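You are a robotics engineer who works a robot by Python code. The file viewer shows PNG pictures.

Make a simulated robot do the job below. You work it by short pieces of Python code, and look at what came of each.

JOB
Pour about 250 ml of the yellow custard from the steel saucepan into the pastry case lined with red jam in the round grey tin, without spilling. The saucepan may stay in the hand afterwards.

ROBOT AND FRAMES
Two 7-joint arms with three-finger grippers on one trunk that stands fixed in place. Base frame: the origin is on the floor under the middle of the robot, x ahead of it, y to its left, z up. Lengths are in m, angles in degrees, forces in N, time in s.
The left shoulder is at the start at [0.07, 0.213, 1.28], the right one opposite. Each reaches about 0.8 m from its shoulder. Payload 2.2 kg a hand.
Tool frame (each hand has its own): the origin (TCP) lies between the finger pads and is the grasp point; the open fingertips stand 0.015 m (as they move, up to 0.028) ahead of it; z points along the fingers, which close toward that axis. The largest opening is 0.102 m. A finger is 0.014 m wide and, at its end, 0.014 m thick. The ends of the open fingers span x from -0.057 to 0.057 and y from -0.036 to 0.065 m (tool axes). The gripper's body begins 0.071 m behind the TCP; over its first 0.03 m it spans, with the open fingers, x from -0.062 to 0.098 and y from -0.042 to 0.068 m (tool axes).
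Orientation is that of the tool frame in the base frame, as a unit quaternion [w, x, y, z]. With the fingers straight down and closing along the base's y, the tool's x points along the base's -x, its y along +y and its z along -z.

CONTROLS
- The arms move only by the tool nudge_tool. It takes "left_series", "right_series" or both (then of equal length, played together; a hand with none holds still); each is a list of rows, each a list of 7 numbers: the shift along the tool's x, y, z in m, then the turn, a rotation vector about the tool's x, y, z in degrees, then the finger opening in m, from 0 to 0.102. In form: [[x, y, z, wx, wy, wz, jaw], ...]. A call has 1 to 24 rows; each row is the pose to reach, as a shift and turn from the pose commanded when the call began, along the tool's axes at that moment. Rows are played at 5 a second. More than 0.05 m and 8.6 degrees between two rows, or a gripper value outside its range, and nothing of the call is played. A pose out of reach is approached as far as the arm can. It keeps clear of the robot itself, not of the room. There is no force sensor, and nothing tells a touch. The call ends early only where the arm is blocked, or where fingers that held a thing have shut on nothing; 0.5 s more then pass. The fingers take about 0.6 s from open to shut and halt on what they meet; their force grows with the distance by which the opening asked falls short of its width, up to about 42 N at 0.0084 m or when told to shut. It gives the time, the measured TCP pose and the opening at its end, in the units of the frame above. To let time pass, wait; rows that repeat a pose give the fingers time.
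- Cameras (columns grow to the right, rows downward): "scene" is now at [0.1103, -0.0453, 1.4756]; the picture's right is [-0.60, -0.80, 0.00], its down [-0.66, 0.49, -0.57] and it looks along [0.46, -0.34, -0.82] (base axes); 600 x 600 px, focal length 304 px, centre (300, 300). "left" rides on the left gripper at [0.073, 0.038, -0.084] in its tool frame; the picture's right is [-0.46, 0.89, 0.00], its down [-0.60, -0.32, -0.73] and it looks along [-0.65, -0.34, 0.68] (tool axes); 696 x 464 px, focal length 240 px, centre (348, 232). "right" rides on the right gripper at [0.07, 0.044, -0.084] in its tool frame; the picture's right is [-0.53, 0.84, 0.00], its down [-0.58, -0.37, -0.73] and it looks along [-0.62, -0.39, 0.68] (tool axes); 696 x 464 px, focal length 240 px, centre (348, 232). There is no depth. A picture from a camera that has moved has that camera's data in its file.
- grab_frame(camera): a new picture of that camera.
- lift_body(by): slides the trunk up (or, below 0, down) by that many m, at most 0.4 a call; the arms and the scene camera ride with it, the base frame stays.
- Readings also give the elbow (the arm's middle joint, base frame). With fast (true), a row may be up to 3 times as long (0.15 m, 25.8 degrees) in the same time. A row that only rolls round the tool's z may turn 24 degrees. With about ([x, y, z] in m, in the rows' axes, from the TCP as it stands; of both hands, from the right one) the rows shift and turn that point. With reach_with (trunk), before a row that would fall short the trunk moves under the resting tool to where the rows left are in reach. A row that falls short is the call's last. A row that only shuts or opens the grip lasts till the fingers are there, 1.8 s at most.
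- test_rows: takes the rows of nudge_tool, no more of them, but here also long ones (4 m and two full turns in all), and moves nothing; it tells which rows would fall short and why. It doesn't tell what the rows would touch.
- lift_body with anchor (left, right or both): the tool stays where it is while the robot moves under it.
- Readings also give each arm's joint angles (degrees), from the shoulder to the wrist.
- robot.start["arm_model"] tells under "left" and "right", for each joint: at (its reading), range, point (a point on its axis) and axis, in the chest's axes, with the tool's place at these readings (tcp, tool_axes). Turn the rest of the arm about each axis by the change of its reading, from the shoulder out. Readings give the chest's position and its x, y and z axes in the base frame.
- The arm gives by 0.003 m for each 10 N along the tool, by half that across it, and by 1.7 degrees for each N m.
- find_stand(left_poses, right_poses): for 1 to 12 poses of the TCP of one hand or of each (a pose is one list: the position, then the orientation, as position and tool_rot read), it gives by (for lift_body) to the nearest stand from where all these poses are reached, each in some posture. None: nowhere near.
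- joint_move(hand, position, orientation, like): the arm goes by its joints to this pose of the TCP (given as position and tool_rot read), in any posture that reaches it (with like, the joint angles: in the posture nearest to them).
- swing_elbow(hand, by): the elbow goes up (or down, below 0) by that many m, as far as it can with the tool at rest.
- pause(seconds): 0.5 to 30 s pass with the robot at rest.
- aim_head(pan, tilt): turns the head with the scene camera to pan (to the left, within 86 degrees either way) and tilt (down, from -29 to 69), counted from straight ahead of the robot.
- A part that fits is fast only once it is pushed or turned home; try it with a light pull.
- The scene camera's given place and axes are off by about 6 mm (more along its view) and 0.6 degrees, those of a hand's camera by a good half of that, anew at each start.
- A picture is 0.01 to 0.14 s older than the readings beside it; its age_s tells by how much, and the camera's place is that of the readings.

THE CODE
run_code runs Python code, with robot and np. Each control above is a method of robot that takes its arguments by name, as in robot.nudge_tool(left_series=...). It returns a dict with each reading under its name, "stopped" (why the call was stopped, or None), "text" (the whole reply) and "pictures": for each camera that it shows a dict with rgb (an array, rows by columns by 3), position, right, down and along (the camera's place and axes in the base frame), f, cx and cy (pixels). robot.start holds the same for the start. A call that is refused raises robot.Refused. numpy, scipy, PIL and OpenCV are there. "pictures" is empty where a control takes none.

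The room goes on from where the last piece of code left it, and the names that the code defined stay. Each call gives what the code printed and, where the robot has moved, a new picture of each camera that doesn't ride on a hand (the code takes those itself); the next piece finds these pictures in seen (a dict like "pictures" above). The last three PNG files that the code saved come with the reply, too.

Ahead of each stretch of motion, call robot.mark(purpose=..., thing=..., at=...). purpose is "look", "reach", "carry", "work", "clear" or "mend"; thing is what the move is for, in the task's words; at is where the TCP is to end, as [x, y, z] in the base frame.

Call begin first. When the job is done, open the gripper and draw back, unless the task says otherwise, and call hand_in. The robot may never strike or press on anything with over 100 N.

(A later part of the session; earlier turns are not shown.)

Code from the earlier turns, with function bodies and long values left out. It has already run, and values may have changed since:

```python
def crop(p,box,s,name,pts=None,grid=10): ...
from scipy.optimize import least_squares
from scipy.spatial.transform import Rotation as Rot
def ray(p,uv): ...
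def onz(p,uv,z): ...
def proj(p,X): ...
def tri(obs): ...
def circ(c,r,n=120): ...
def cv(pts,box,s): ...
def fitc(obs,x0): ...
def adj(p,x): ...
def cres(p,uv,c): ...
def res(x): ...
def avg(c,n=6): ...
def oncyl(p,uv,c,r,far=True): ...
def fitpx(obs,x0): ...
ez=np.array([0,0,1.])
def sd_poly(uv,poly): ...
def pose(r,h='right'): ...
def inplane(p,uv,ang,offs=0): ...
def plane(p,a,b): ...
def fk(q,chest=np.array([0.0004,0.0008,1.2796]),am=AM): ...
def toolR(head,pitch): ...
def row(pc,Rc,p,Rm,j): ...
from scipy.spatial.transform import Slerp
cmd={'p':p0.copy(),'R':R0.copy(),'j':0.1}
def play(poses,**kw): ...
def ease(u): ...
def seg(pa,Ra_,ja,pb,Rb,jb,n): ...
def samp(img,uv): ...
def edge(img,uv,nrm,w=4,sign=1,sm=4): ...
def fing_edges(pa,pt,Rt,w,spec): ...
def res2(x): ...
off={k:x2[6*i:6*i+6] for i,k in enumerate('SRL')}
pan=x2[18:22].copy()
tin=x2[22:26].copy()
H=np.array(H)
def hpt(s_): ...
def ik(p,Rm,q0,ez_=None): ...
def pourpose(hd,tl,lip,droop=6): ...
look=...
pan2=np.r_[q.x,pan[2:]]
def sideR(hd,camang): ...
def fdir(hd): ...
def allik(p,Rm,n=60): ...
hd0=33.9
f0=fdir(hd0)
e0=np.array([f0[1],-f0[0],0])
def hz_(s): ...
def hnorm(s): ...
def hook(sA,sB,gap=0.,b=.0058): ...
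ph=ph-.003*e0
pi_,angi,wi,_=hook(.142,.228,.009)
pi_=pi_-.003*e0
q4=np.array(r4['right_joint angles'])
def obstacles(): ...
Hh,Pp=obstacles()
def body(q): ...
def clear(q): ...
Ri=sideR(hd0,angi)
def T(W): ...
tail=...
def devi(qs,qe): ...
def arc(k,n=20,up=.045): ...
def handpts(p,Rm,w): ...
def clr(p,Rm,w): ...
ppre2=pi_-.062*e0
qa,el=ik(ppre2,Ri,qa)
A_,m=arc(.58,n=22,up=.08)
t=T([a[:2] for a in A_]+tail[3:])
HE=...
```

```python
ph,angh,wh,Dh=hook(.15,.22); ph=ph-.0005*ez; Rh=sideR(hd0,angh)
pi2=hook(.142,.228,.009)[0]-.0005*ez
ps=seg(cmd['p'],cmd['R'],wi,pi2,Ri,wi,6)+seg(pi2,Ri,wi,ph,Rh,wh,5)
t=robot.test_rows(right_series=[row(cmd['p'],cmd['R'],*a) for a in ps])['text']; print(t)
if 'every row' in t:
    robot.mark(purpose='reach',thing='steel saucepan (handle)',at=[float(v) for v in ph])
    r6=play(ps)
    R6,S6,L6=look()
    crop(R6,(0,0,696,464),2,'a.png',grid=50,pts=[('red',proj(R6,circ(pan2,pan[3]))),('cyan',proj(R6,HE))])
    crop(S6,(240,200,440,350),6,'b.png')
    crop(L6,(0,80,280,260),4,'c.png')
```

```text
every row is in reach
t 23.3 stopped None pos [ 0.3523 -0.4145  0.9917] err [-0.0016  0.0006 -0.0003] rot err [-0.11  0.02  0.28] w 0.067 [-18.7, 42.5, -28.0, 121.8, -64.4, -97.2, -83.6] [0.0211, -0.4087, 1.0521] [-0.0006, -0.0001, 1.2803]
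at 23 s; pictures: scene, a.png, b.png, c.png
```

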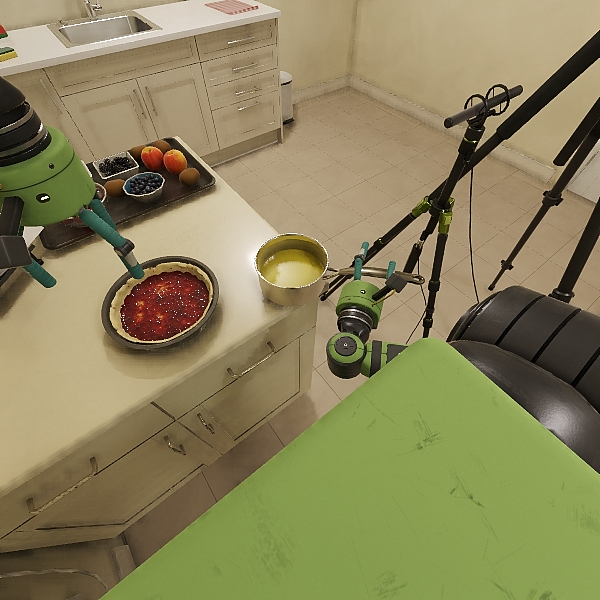

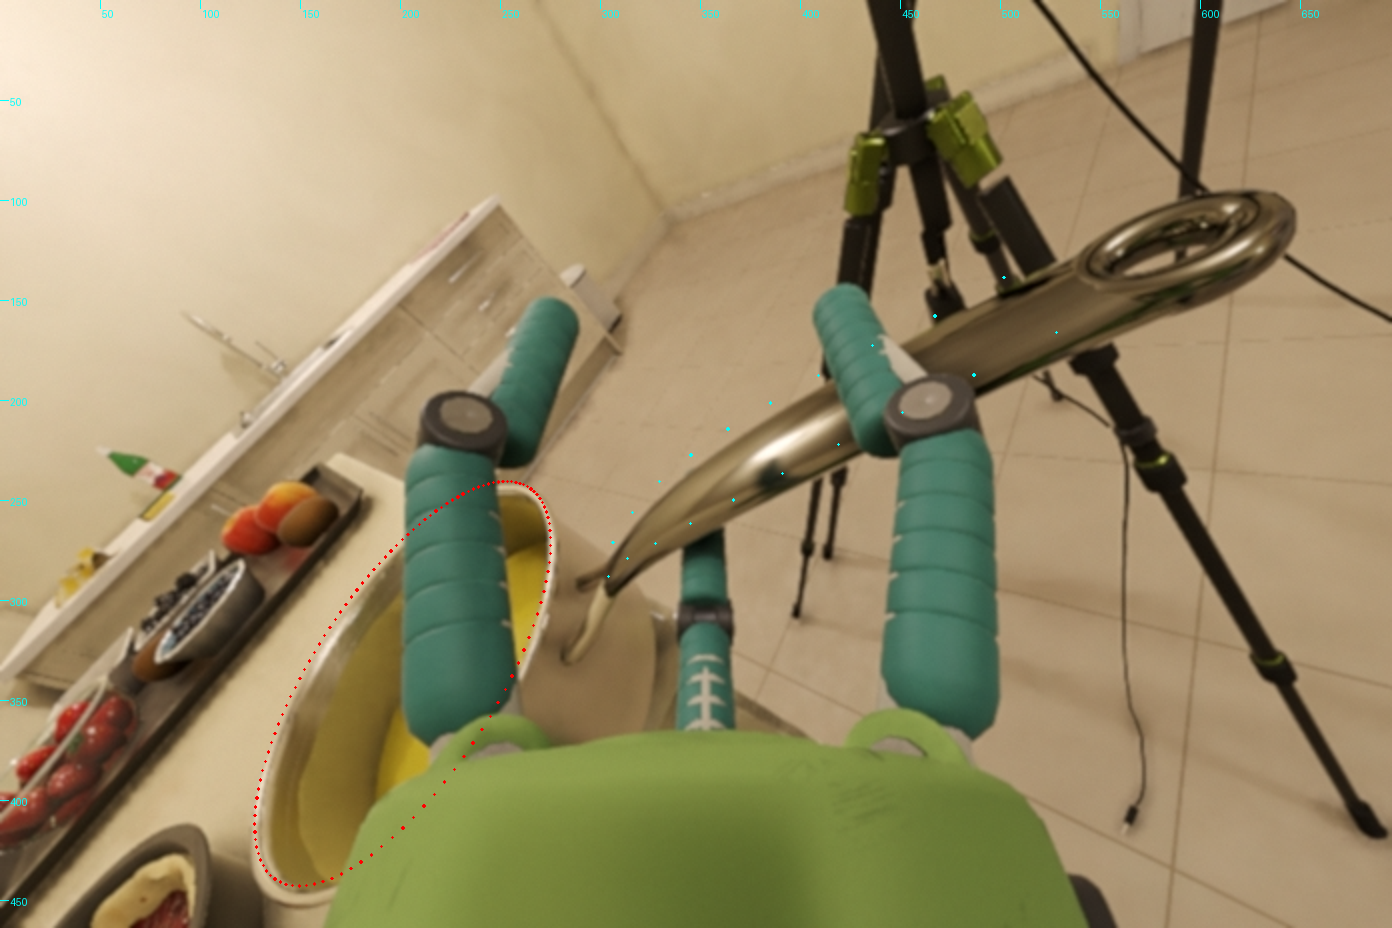

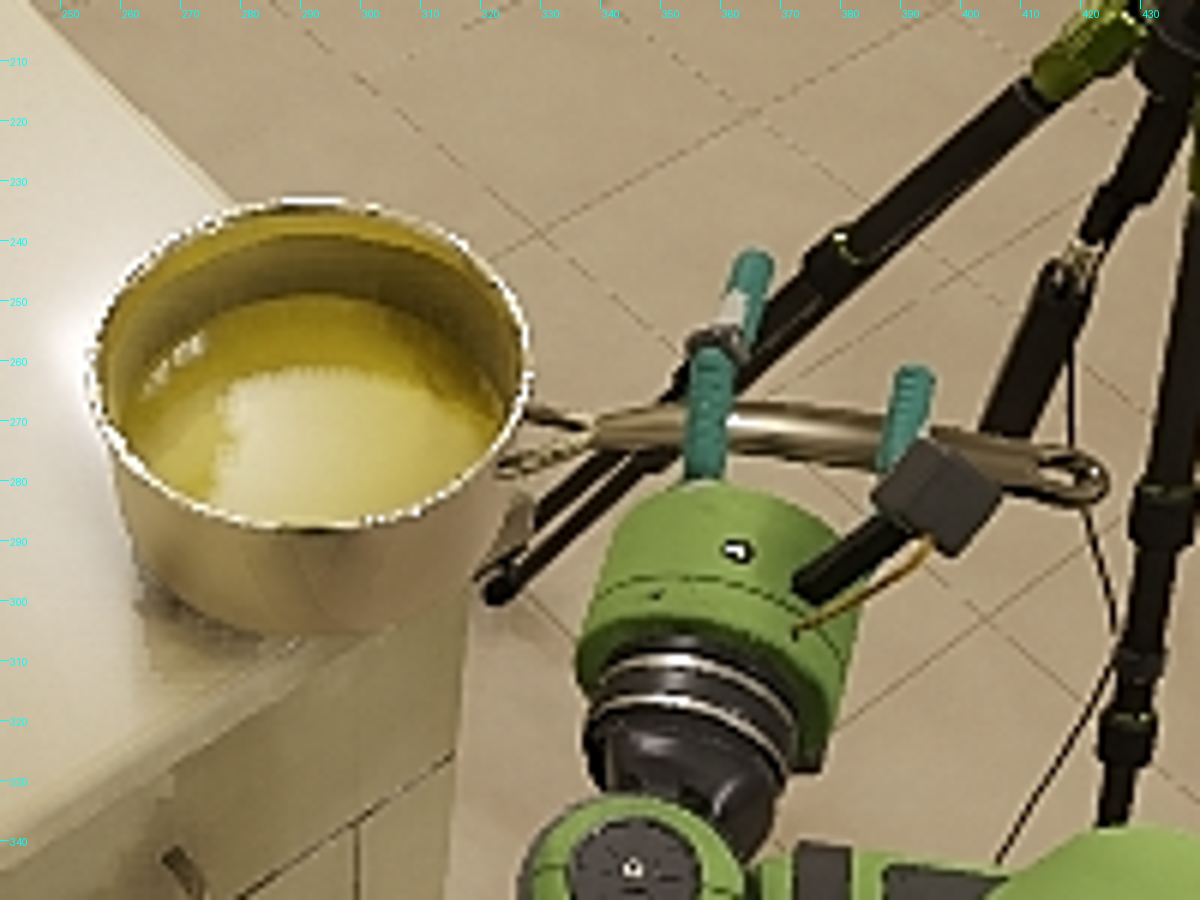

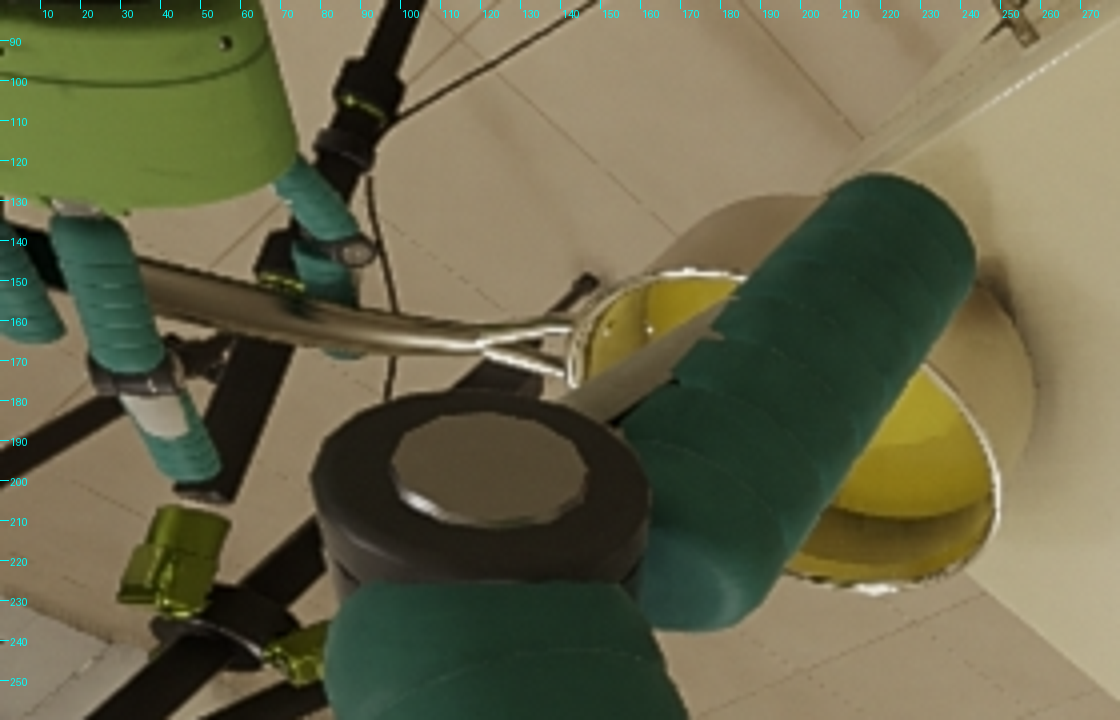

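```python
ps=[]
for i in range(1,9):
    ps.append((ph+ez*.012*ease(i/8),sideR(hd0,angh+7*ease(min(1,i/6))),wh))
robot.mark(purpose='carry',thing='steel saucepan',at=[float(v) for v in ps[-1][0]])
r7=play(ps)
R7,S7,L7=look()
crop(R7,(0,0,696,464),2,'a.png',grid=50,pts=[('red',proj(R6,circ(pan2,pan[3]))),('cyan',proj(R6,HE))])
crop(S7,(240,200,440,350),6,'b.png',pts=[('red',proj(S7,circ(pan2,pan[3])))])
crop(L7,(0,80,280,260),4,'c.png',pts=[('red',proj(L7,circ(pan2,pan[3])))])
```

```text
t 25.7 stopped None pos [ 0.3534 -0.4158  1.0019] err [-0.0005 -0.0007 -0.0021] rot err [ 0.04  0.08 -0.63] w 0.0695 [-19.4, 42.6, -26.4, 124.0, -64.4, -96.8, -79.4] [0.0189, -0.4081, 1.055] [0.0023, -0.0015, 1.2805]
at 26 s; pictures: scene, a.png, b.png, c.png
```

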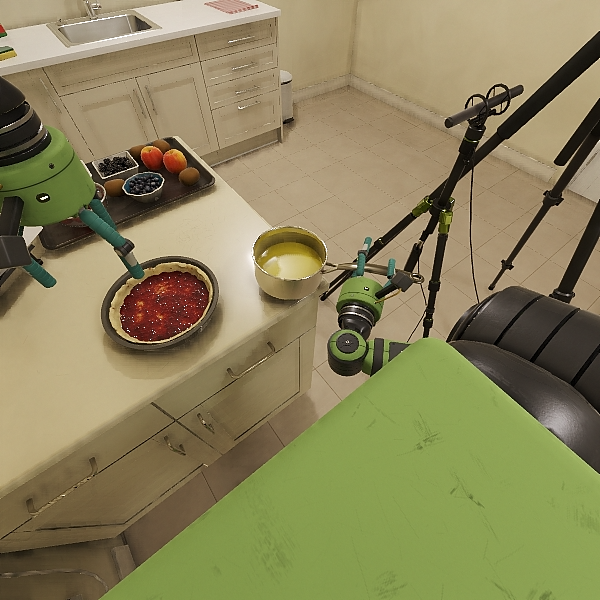

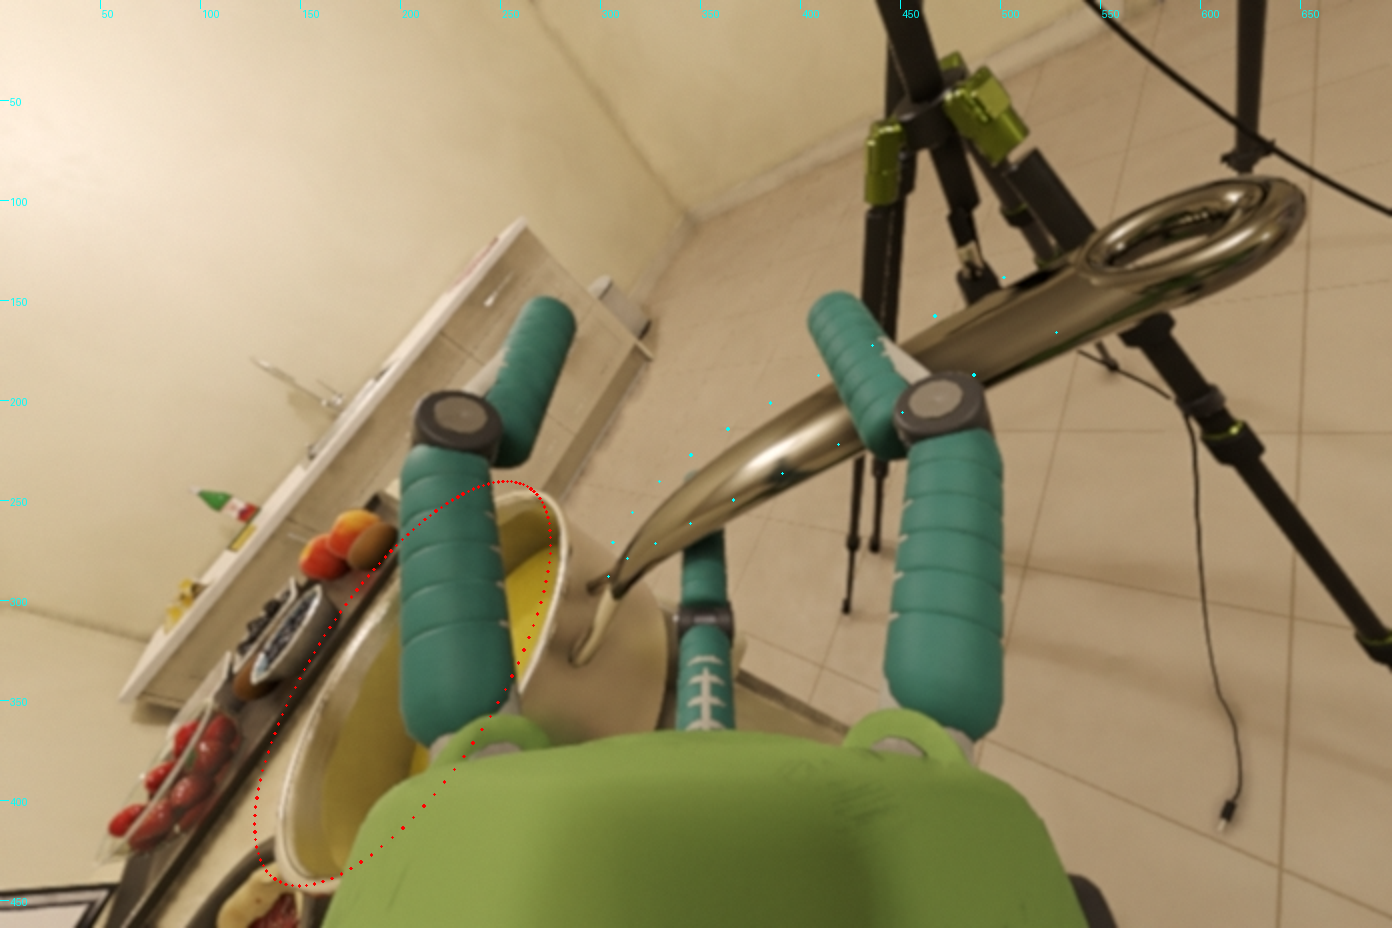

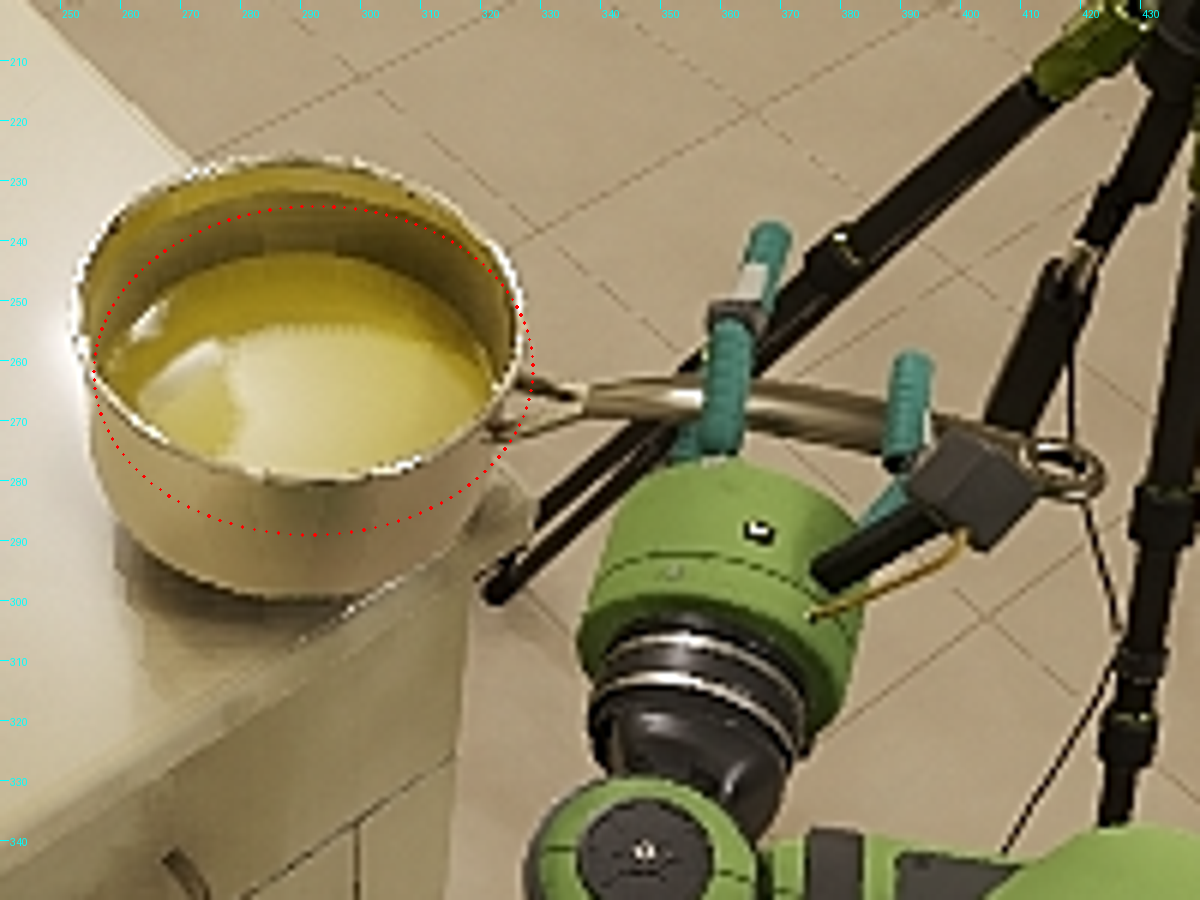

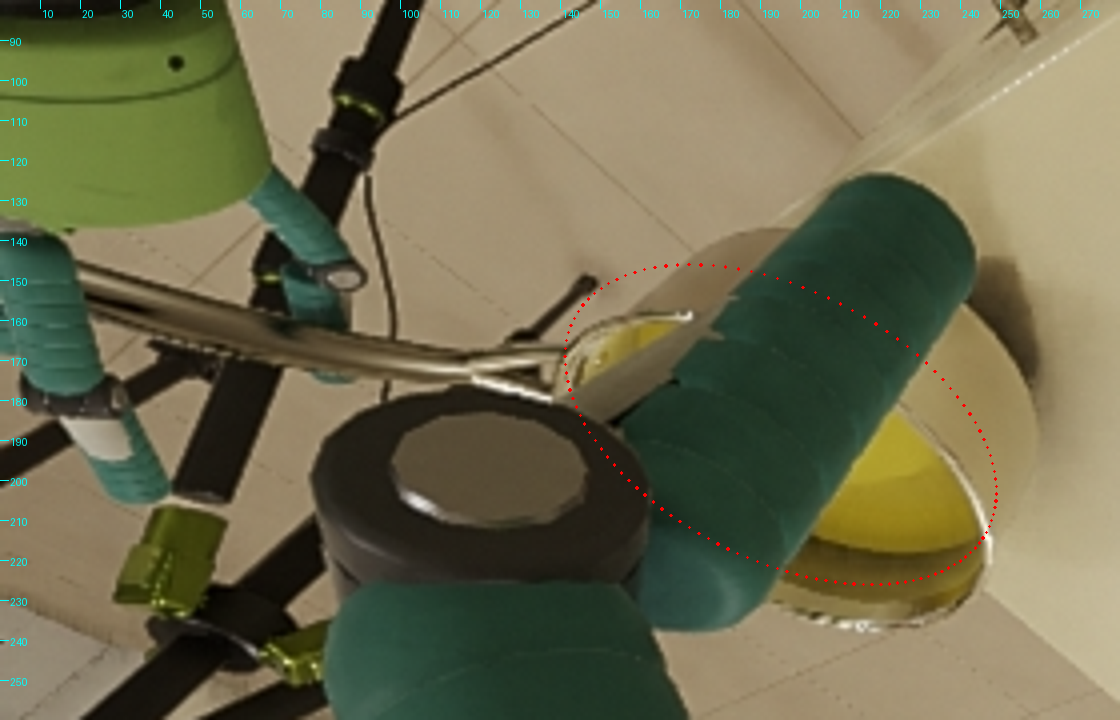

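```python
def nrm(a,b): return Rot.from_rotvec([a,b,0]).as_matrix()
def cres3(p,uv,c,N,r):
    d=ray(p,uv); t=((c-p['position'])@N)/(d@N); X=p['position']+t[:,None]*d; u=X-c; u/=np.linalg.norm(u,axis=1,keepdims=True)
    Y=c+u*r; Tn=np.cross(N,u); a=proj(p,Y); t=proj(p,Y+1e-4*Tn)-a; t/=np.linalg.norm(t,axis=1,keepdims=True)
    e=uv-a; return e[:,0]*t[:,1]-e[:,1]*t[:,0]
def circ3(c,N,r,n=120):
    u=np.cross(N,[1,0,0]);u/=np.linalg.norm(u);v=np.cross(N,u);a=np.linspace(0,2*np.pi,n,endpoint=False)
    return c+r*(np.outer(np.cos(a),u)+np.outer(np.sin(a),v))
def fitrim(obs,c0,N0=np.array([0,0,1.]),r=None):
    r=r or pan[3]
    s=least_squares(lambda y:np.concatenate([cres3(p,uv,y[:3],nrm(*y[3:])@N0,r)*w for p,uv,w in obs]),np.r_[c0,0,0],x_scale=.01)
    return s.x[:3],nrm(*s.x[3:])@N0,s.fun.std()
rS7=cv([(290,160),(200,174),(130,212),(85,270),(75,325),(100,390),(160,443),(230,472),(300,480),(400,467),(470,425),(512,365),(520,310),(495,245),(440,197),(362,165)],(240,200),6)
rR7=cv([(503,503),(530,493),(555,505),(563,550),(555,610),(530,675),(395,603),(350,655),(305,730),(283,800),(285,855),(310,885)],(0,0),2)
rL7=cv([(558,375),(580,340),(630,318),(685,315),(905,412),(950,460),(980,520),(988,565),(965,605),(915,625),(860,626),(790,608)],(0,80),4)
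c7,N7,e_=fitrim([(S7,rS7,1),(R7,rR7,.4),(L7,rL7,.7)],pan2[:3]); print(c7-pan2[:3],e_,'tilt fwd',np.degrees(np.arcsin(N7@f0)),'side',np.degrees(np.arcsin(N7@e0)))
for o in [[(R7,rR7,1)],[(S7,rS7,1),(L7,rL7,1)]]:
    c,N,e_=fitrim(o,pan2[:3]); print(c-pan2[:3],e_,np.degrees(np.arcsin(N@f0)),np.degrees(np.arcsin(N@e0)))
g_=robot.grab_frame(camera='right'); print(g_.get('t'),g_['text'][:200]); R7b=adj(g_['pictures']['right'],off['R'])
import cv2
def shift(a,b,box):
    A=cv2.cvtColor(a['rgb'],cv2.COLOR_RGB2GRAY).astype(np.float32);B=cv2.cvtColor(b['rgb'],cv2.COLOR_RGB2GRAY).astype(np.float32)
    x0,y0,x1,y1=box; m=14
    r_=cv2.matchTemplate(cv2.resize(B[y0-m:y1+m,x0-m:x1+m],None,fx=5,fy=5,interpolation=cv2.INTER_CUBIC),cv2.resize(A[y0:y1,x0:x1],None,fx=5,fy=5,interpolation=cv2.INTER_CUBIC),cv2.TM_CCOEFF_NORMED)
    _,mx,_,loc=cv2.minMaxLoc(r_); return (np.array(loc)/5-m).round(1),round(mx,2)
print(shift(R7,R7b,(540,90,655,150)),shift(R7,R7b,(270,250,320,335)),shift(R7,R7b,(135,380,165,445)))
```

```text
[ 0.0075 -0.0005  0.0207] 0.733999618167672 tilt fwd -3.6444089734557505 side 3.077484069056045
[0.0058 0.0004 0.0192] 1.3825481018456358 -3.299564726600251 4.08410048655141
[0.0072 0.0002 0.0233] 0.49403798989152925 -3.5563494885225904 2.9263283421442035
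None taken
(array([0., 0.]), 1.0) (array([0., 0.]), 1.0) (array([0., 0.]), 1.0)
at 26 s; pictures: none, as the robot has not moved
```

```python
def panR(hd,tl):
    return Rot.from_euler('ZY',[hd,tl],degrees=True).as_matrix()   # x forward, z the pan's axis
fx=f0-(f0@N7)*N7; fx/=np.linalg.norm(fx); Rp7=np.c_[fx,np.cross(N7,fx),N7]
G={'R':cmd['R'].T@Rp7,'c':cmd['R'].T@(c7-cmd['p'])}
def tool_for(c,Rp):
    Rm=Rp@G['R'].T; return c-Rm@G['c'],Rm
RL=.084;HP=.083
def panclear(c,Rp):
    g=np.array([[r*np.cos(a),r*np.sin(a),-HP] for r in (.082,.07,.055,.04,.02) for a in np.linspace(0,6.28,60)])@Rp.T+c
    d=np.linalg.norm(g[:,:2]-tin[:2],axis=1); top=np.where(d<.088,.889,np.where(d<.14,.913,.866))
    return (g[:,2]-top).min()
HD=82; fp=fdir(HD); lipxy=tin[:2]-.0*fp[:2]
def lipz(tl): return float(np.interp(tl,[0,15,25,31,45],[1.02,1.005,.988,.980,.968]))
def pour_pan(tl,dz=0):
    Rp=panR(HD,tl); return np.r_[lipxy,lipz(tl)+dz]-Rp[:,0]*RL,Rp
def sm(u,a,b): return ease(np.clip((u-a)/(b-a),0,1))
lip7=c7+Rp7[:,0]*RL; d7=Rot.from_matrix(panR(hd0,0).T@Rp7).as_rotvec()
carry=[]
for i in range(1,25):
    u=i/24; h=sm(u,.08,.88); tl=22*sm(u,.5,1)
    Rp=panR(hd0+(HD-hd0)*sm(u,.04,.88),tl)@Rot.from_rotvec(d7*(1-sm(u,0,.4))).as_matrix()
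    lip=np.r_[lip7[:2]+(lipxy-lip7[:2])*h,lip7[2]+(1.025-lip7[2])*sm(u,0,.28)+(lipz(22)-1.025)*sm(u,.6,1)]
    c=lip-Rp[:,0]*RL; p,Rm=tool_for(c,Rp); carry.append((p,Rm,wh)); print(i,p.round(3),round(tl,1),'clear',round(panclear(c,Rp),3))
ext=[tool_for(*pour_pan(t_))+(wh,) for t_ in (31,40,48)]
print([round(panclear(*pour_pan(t_)),3) for t_ in (0,10,22,26,31,36,40,48)])
print(robot.test_rows(right_series=[row(cmd['p'],cmd['R'],*a) for a in carry])['text'])
print(robot.test_rows(right_series=[row(cmd['p'],cmd['R'],*a) for a in carry[1::2]+ext])['text'])
pL,RLf=pose(r7,'left'); BL=handpts(pL,RLf,.1)
print([round(min(np.linalg.norm(a-b)-ra-rb for a,ra in handpts(*w) for b,rb in BL),3) for w in carry[::4]+ext])
```

```text
1 [ 0.354 -0.415  1.007] 0.0 clear 0.017
2 [ 0.355 -0.416  1.016] 0.0 clear 0.025
3 [ 0.357 -0.417  1.029] 0.0 clear 0.037
4 [ 0.362 -0.417  1.043] 0.0 clear 0.051
5 [ 0.369 -0.416  1.055] 0.0 clear 0.063
6 [ 0.378 -0.414  1.064] 0.0 clear 0.071
7 [ 0.388 -0.41   1.068] 0.0 clear 0.074
8 [ 0.401 -0.404  1.07 ] 0.0 clear 0.075
9 [ 0.415 -0.398  1.071] 0.0 clear 0.076
10 [ 0.431 -0.39   1.071] 0.0 clear 0.076
11 [ 0.448 -0.38   1.071] 0.0 clear 0.029
12 [ 0.465 -0.37   1.071] 0.0 clear 0.029
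13 [ 0.483 -0.358  1.073] 0.4 clear 0.029
14 [ 0.501 -0.345  1.078] 1.5 clear 0.029
15 [ 0.518 -0.331  1.085] 3.2 clear 0.03
16 [ 0.533 -0.317  1.094] 5.5 clear 0.03
17 [ 0.547 -0.303  1.102] 8.2 clear 0.029
18 [ 0.558 -0.29   1.11 ] 11.0 clear 0.028
19 [ 0.566 -0.278  1.117] 13.8 clear 0.025
20 [ 0.572 -0.269  1.123] 16.5 clear 0.023
21 [ 0.574 -0.262  1.128] 18.8 clear 0.02
22 [ 0.575 -0.258  1.131] 20.5 clear 0.019
23 [ 0.575 -0.255  1.133] 21.6 clear 0.017
24 [ 0.575 -0.254  1.134] 22.0 clear 0.017
[np.float64(0.024), np.float64(0.023), np.float64(0.017), np.float64(0.012), np.float64(0.011), np.float64(0.01), np.float64(0.011), np.float64(0.013)]
every row is in reach
every row is in reach
[np.float64(0.266), np.float64(0.252), np.float64(0.249), np.float64(0.235), np.float64(0.197), np.float64(0.162), np.float64(0.126), np.float64(0.095), np.float64(0.065)]
at 26 s; pictures: scene
```

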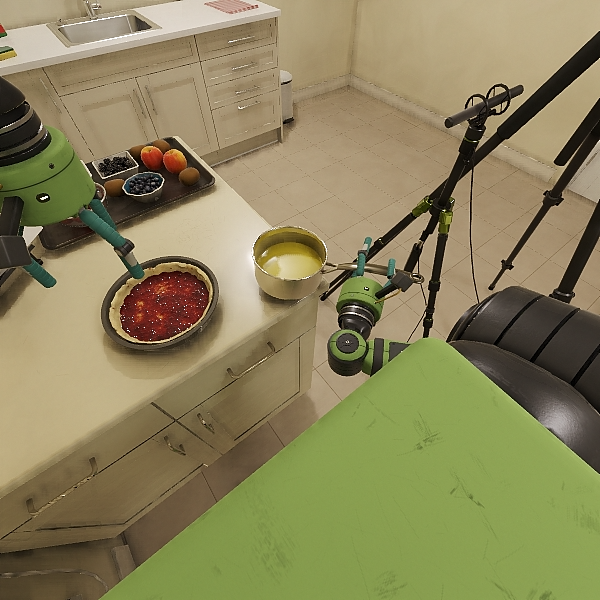

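```python
robot.mark(purpose='carry',thing='steel saucepan',at=[float(v) for v in carry[-1][0]])
r8=play(carry)
R8,S8,L8=look()
c,Rp=pour_pan(22)
print(shift(R7,R8,(540,90,655,150)),shift(R7,R8,(270,250,320,335)),shift(R7,R8,(135,380,165,445)))
crop(R8,(0,0,696,464),2,'a.png',grid=50,pts=[('red',rR7)])
crop(S8,(90,190,290,360),6,'b.png',pts=[('red',proj(S8,circ3(c,Rp[:,2],pan[3],60)))])
crop(L8,(230,70,460,290),5,'c.png',pts=[('red',proj(L8,circ3(c,Rp[:,2],pan[3],60)))])
```

```text
t 31.7 stopped None pos [ 0.5734 -0.2544  1.1326] err [-0.0019  0.0001 -0.0013] rot err [ 0.04 -0.28 -0.15] w 0.0692 [22.4, 50.0, -41.4, 122.5, -34.5, -58.0, -119.6] [0.1688, -0.4344, 1.0962] [0.0018, -0.0002, 1.2803]
(array([4.2, 1.8]), 0.5) (array([ 0.8, -0.4]), 0.76) (array([ 5.8, -7.6]), 0.62)
at 32 s; pictures: scene, a.png, b.png, c.png
```

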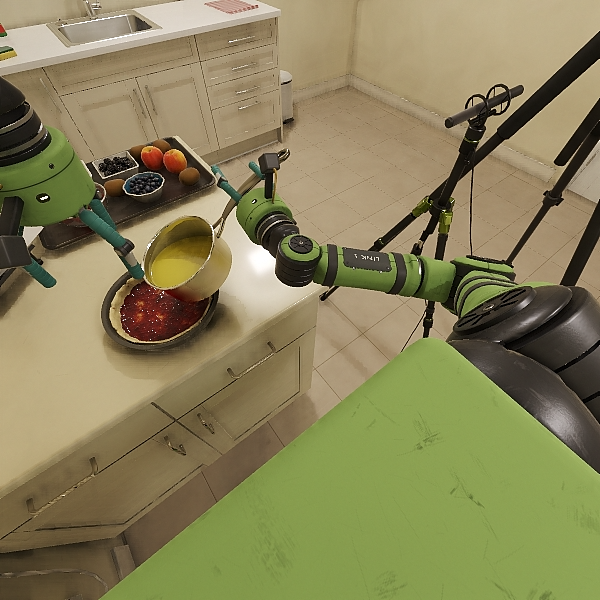

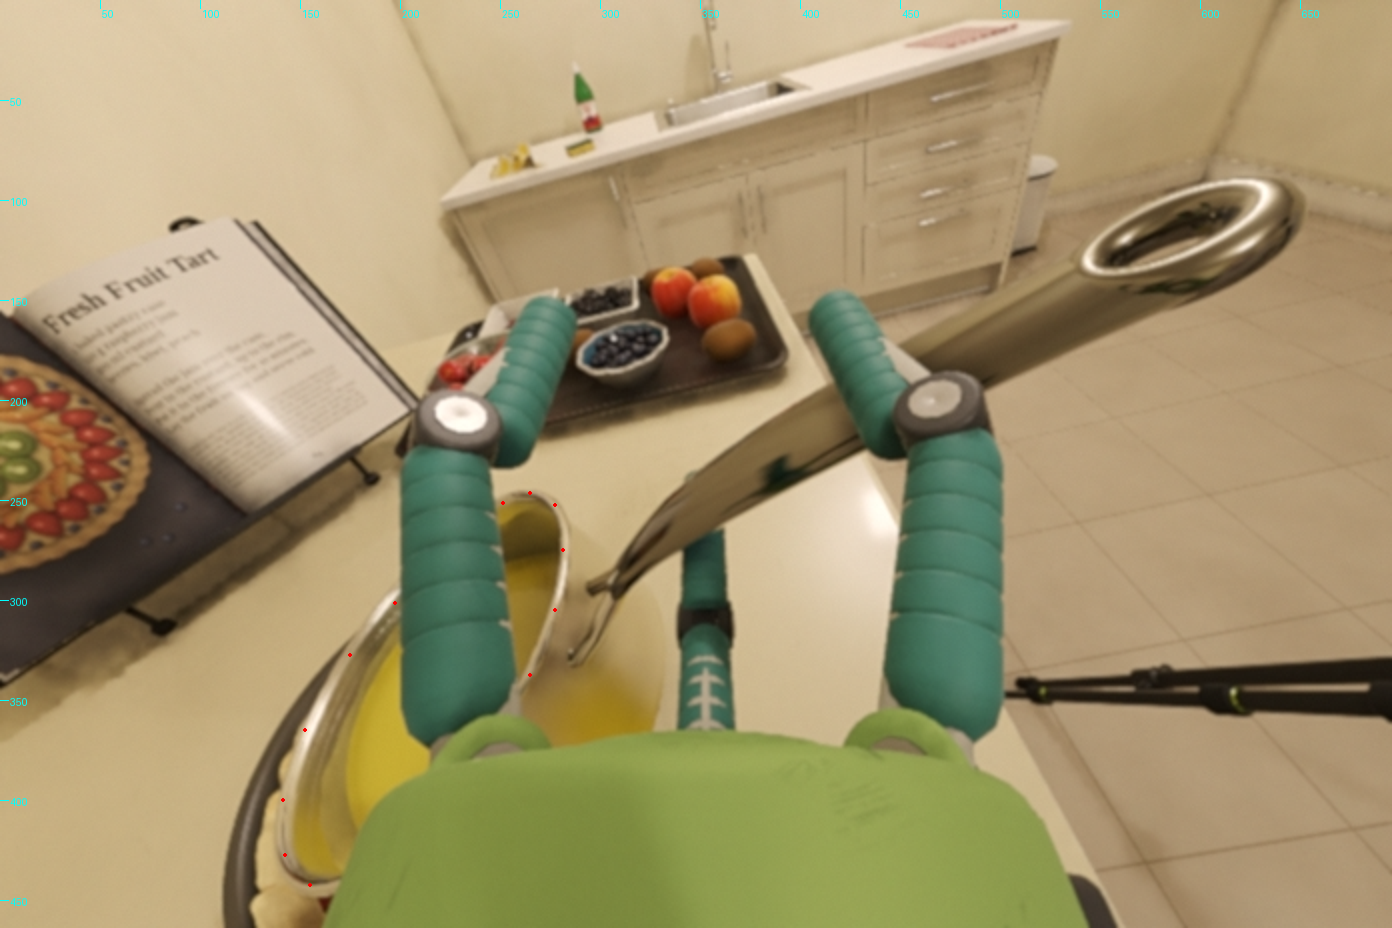

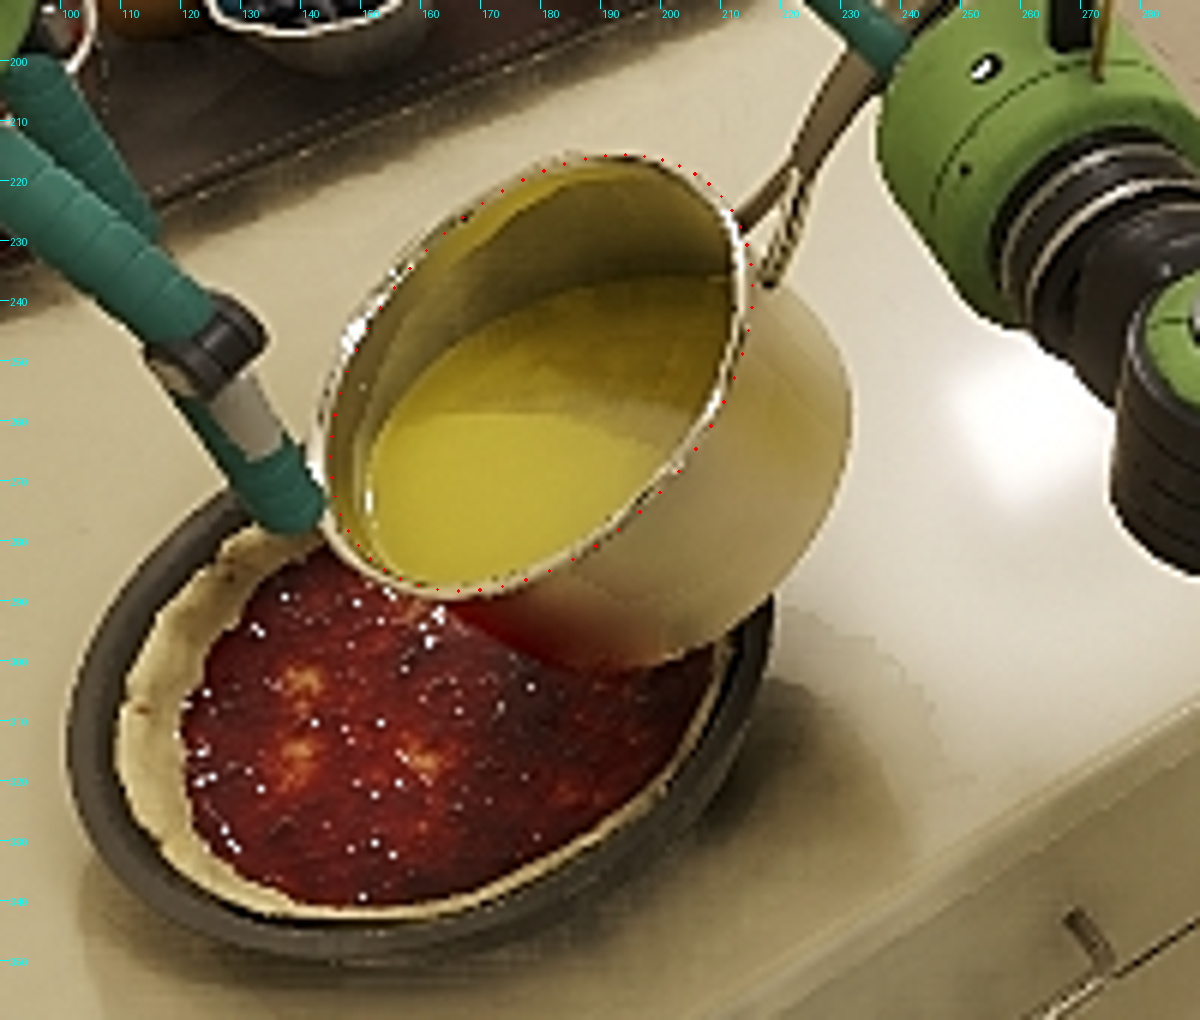

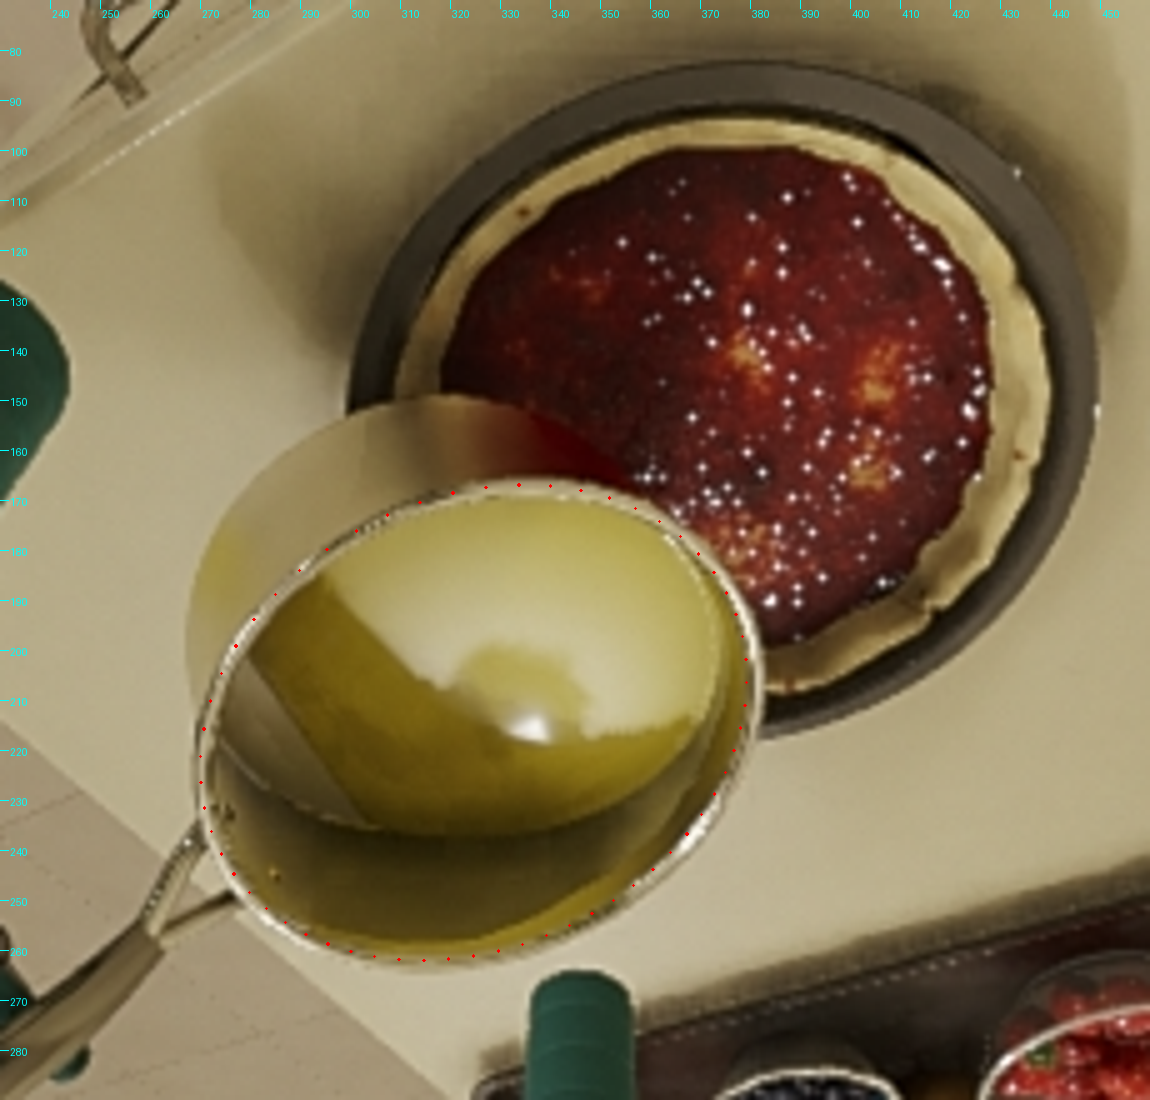

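```python
L8=adj(avg('left',4),off['L']); S8=adj(avg('scene',2),off['S'])
crop(L8,(260,140,390,270),10,'a.png')
crop(S8,(135,208,240,308),12,'b.png')
crop(R8,(0,100,215,270),6,'c.png')
```

```text
at 32 s; pictures: a.png, b.png, c.png
```

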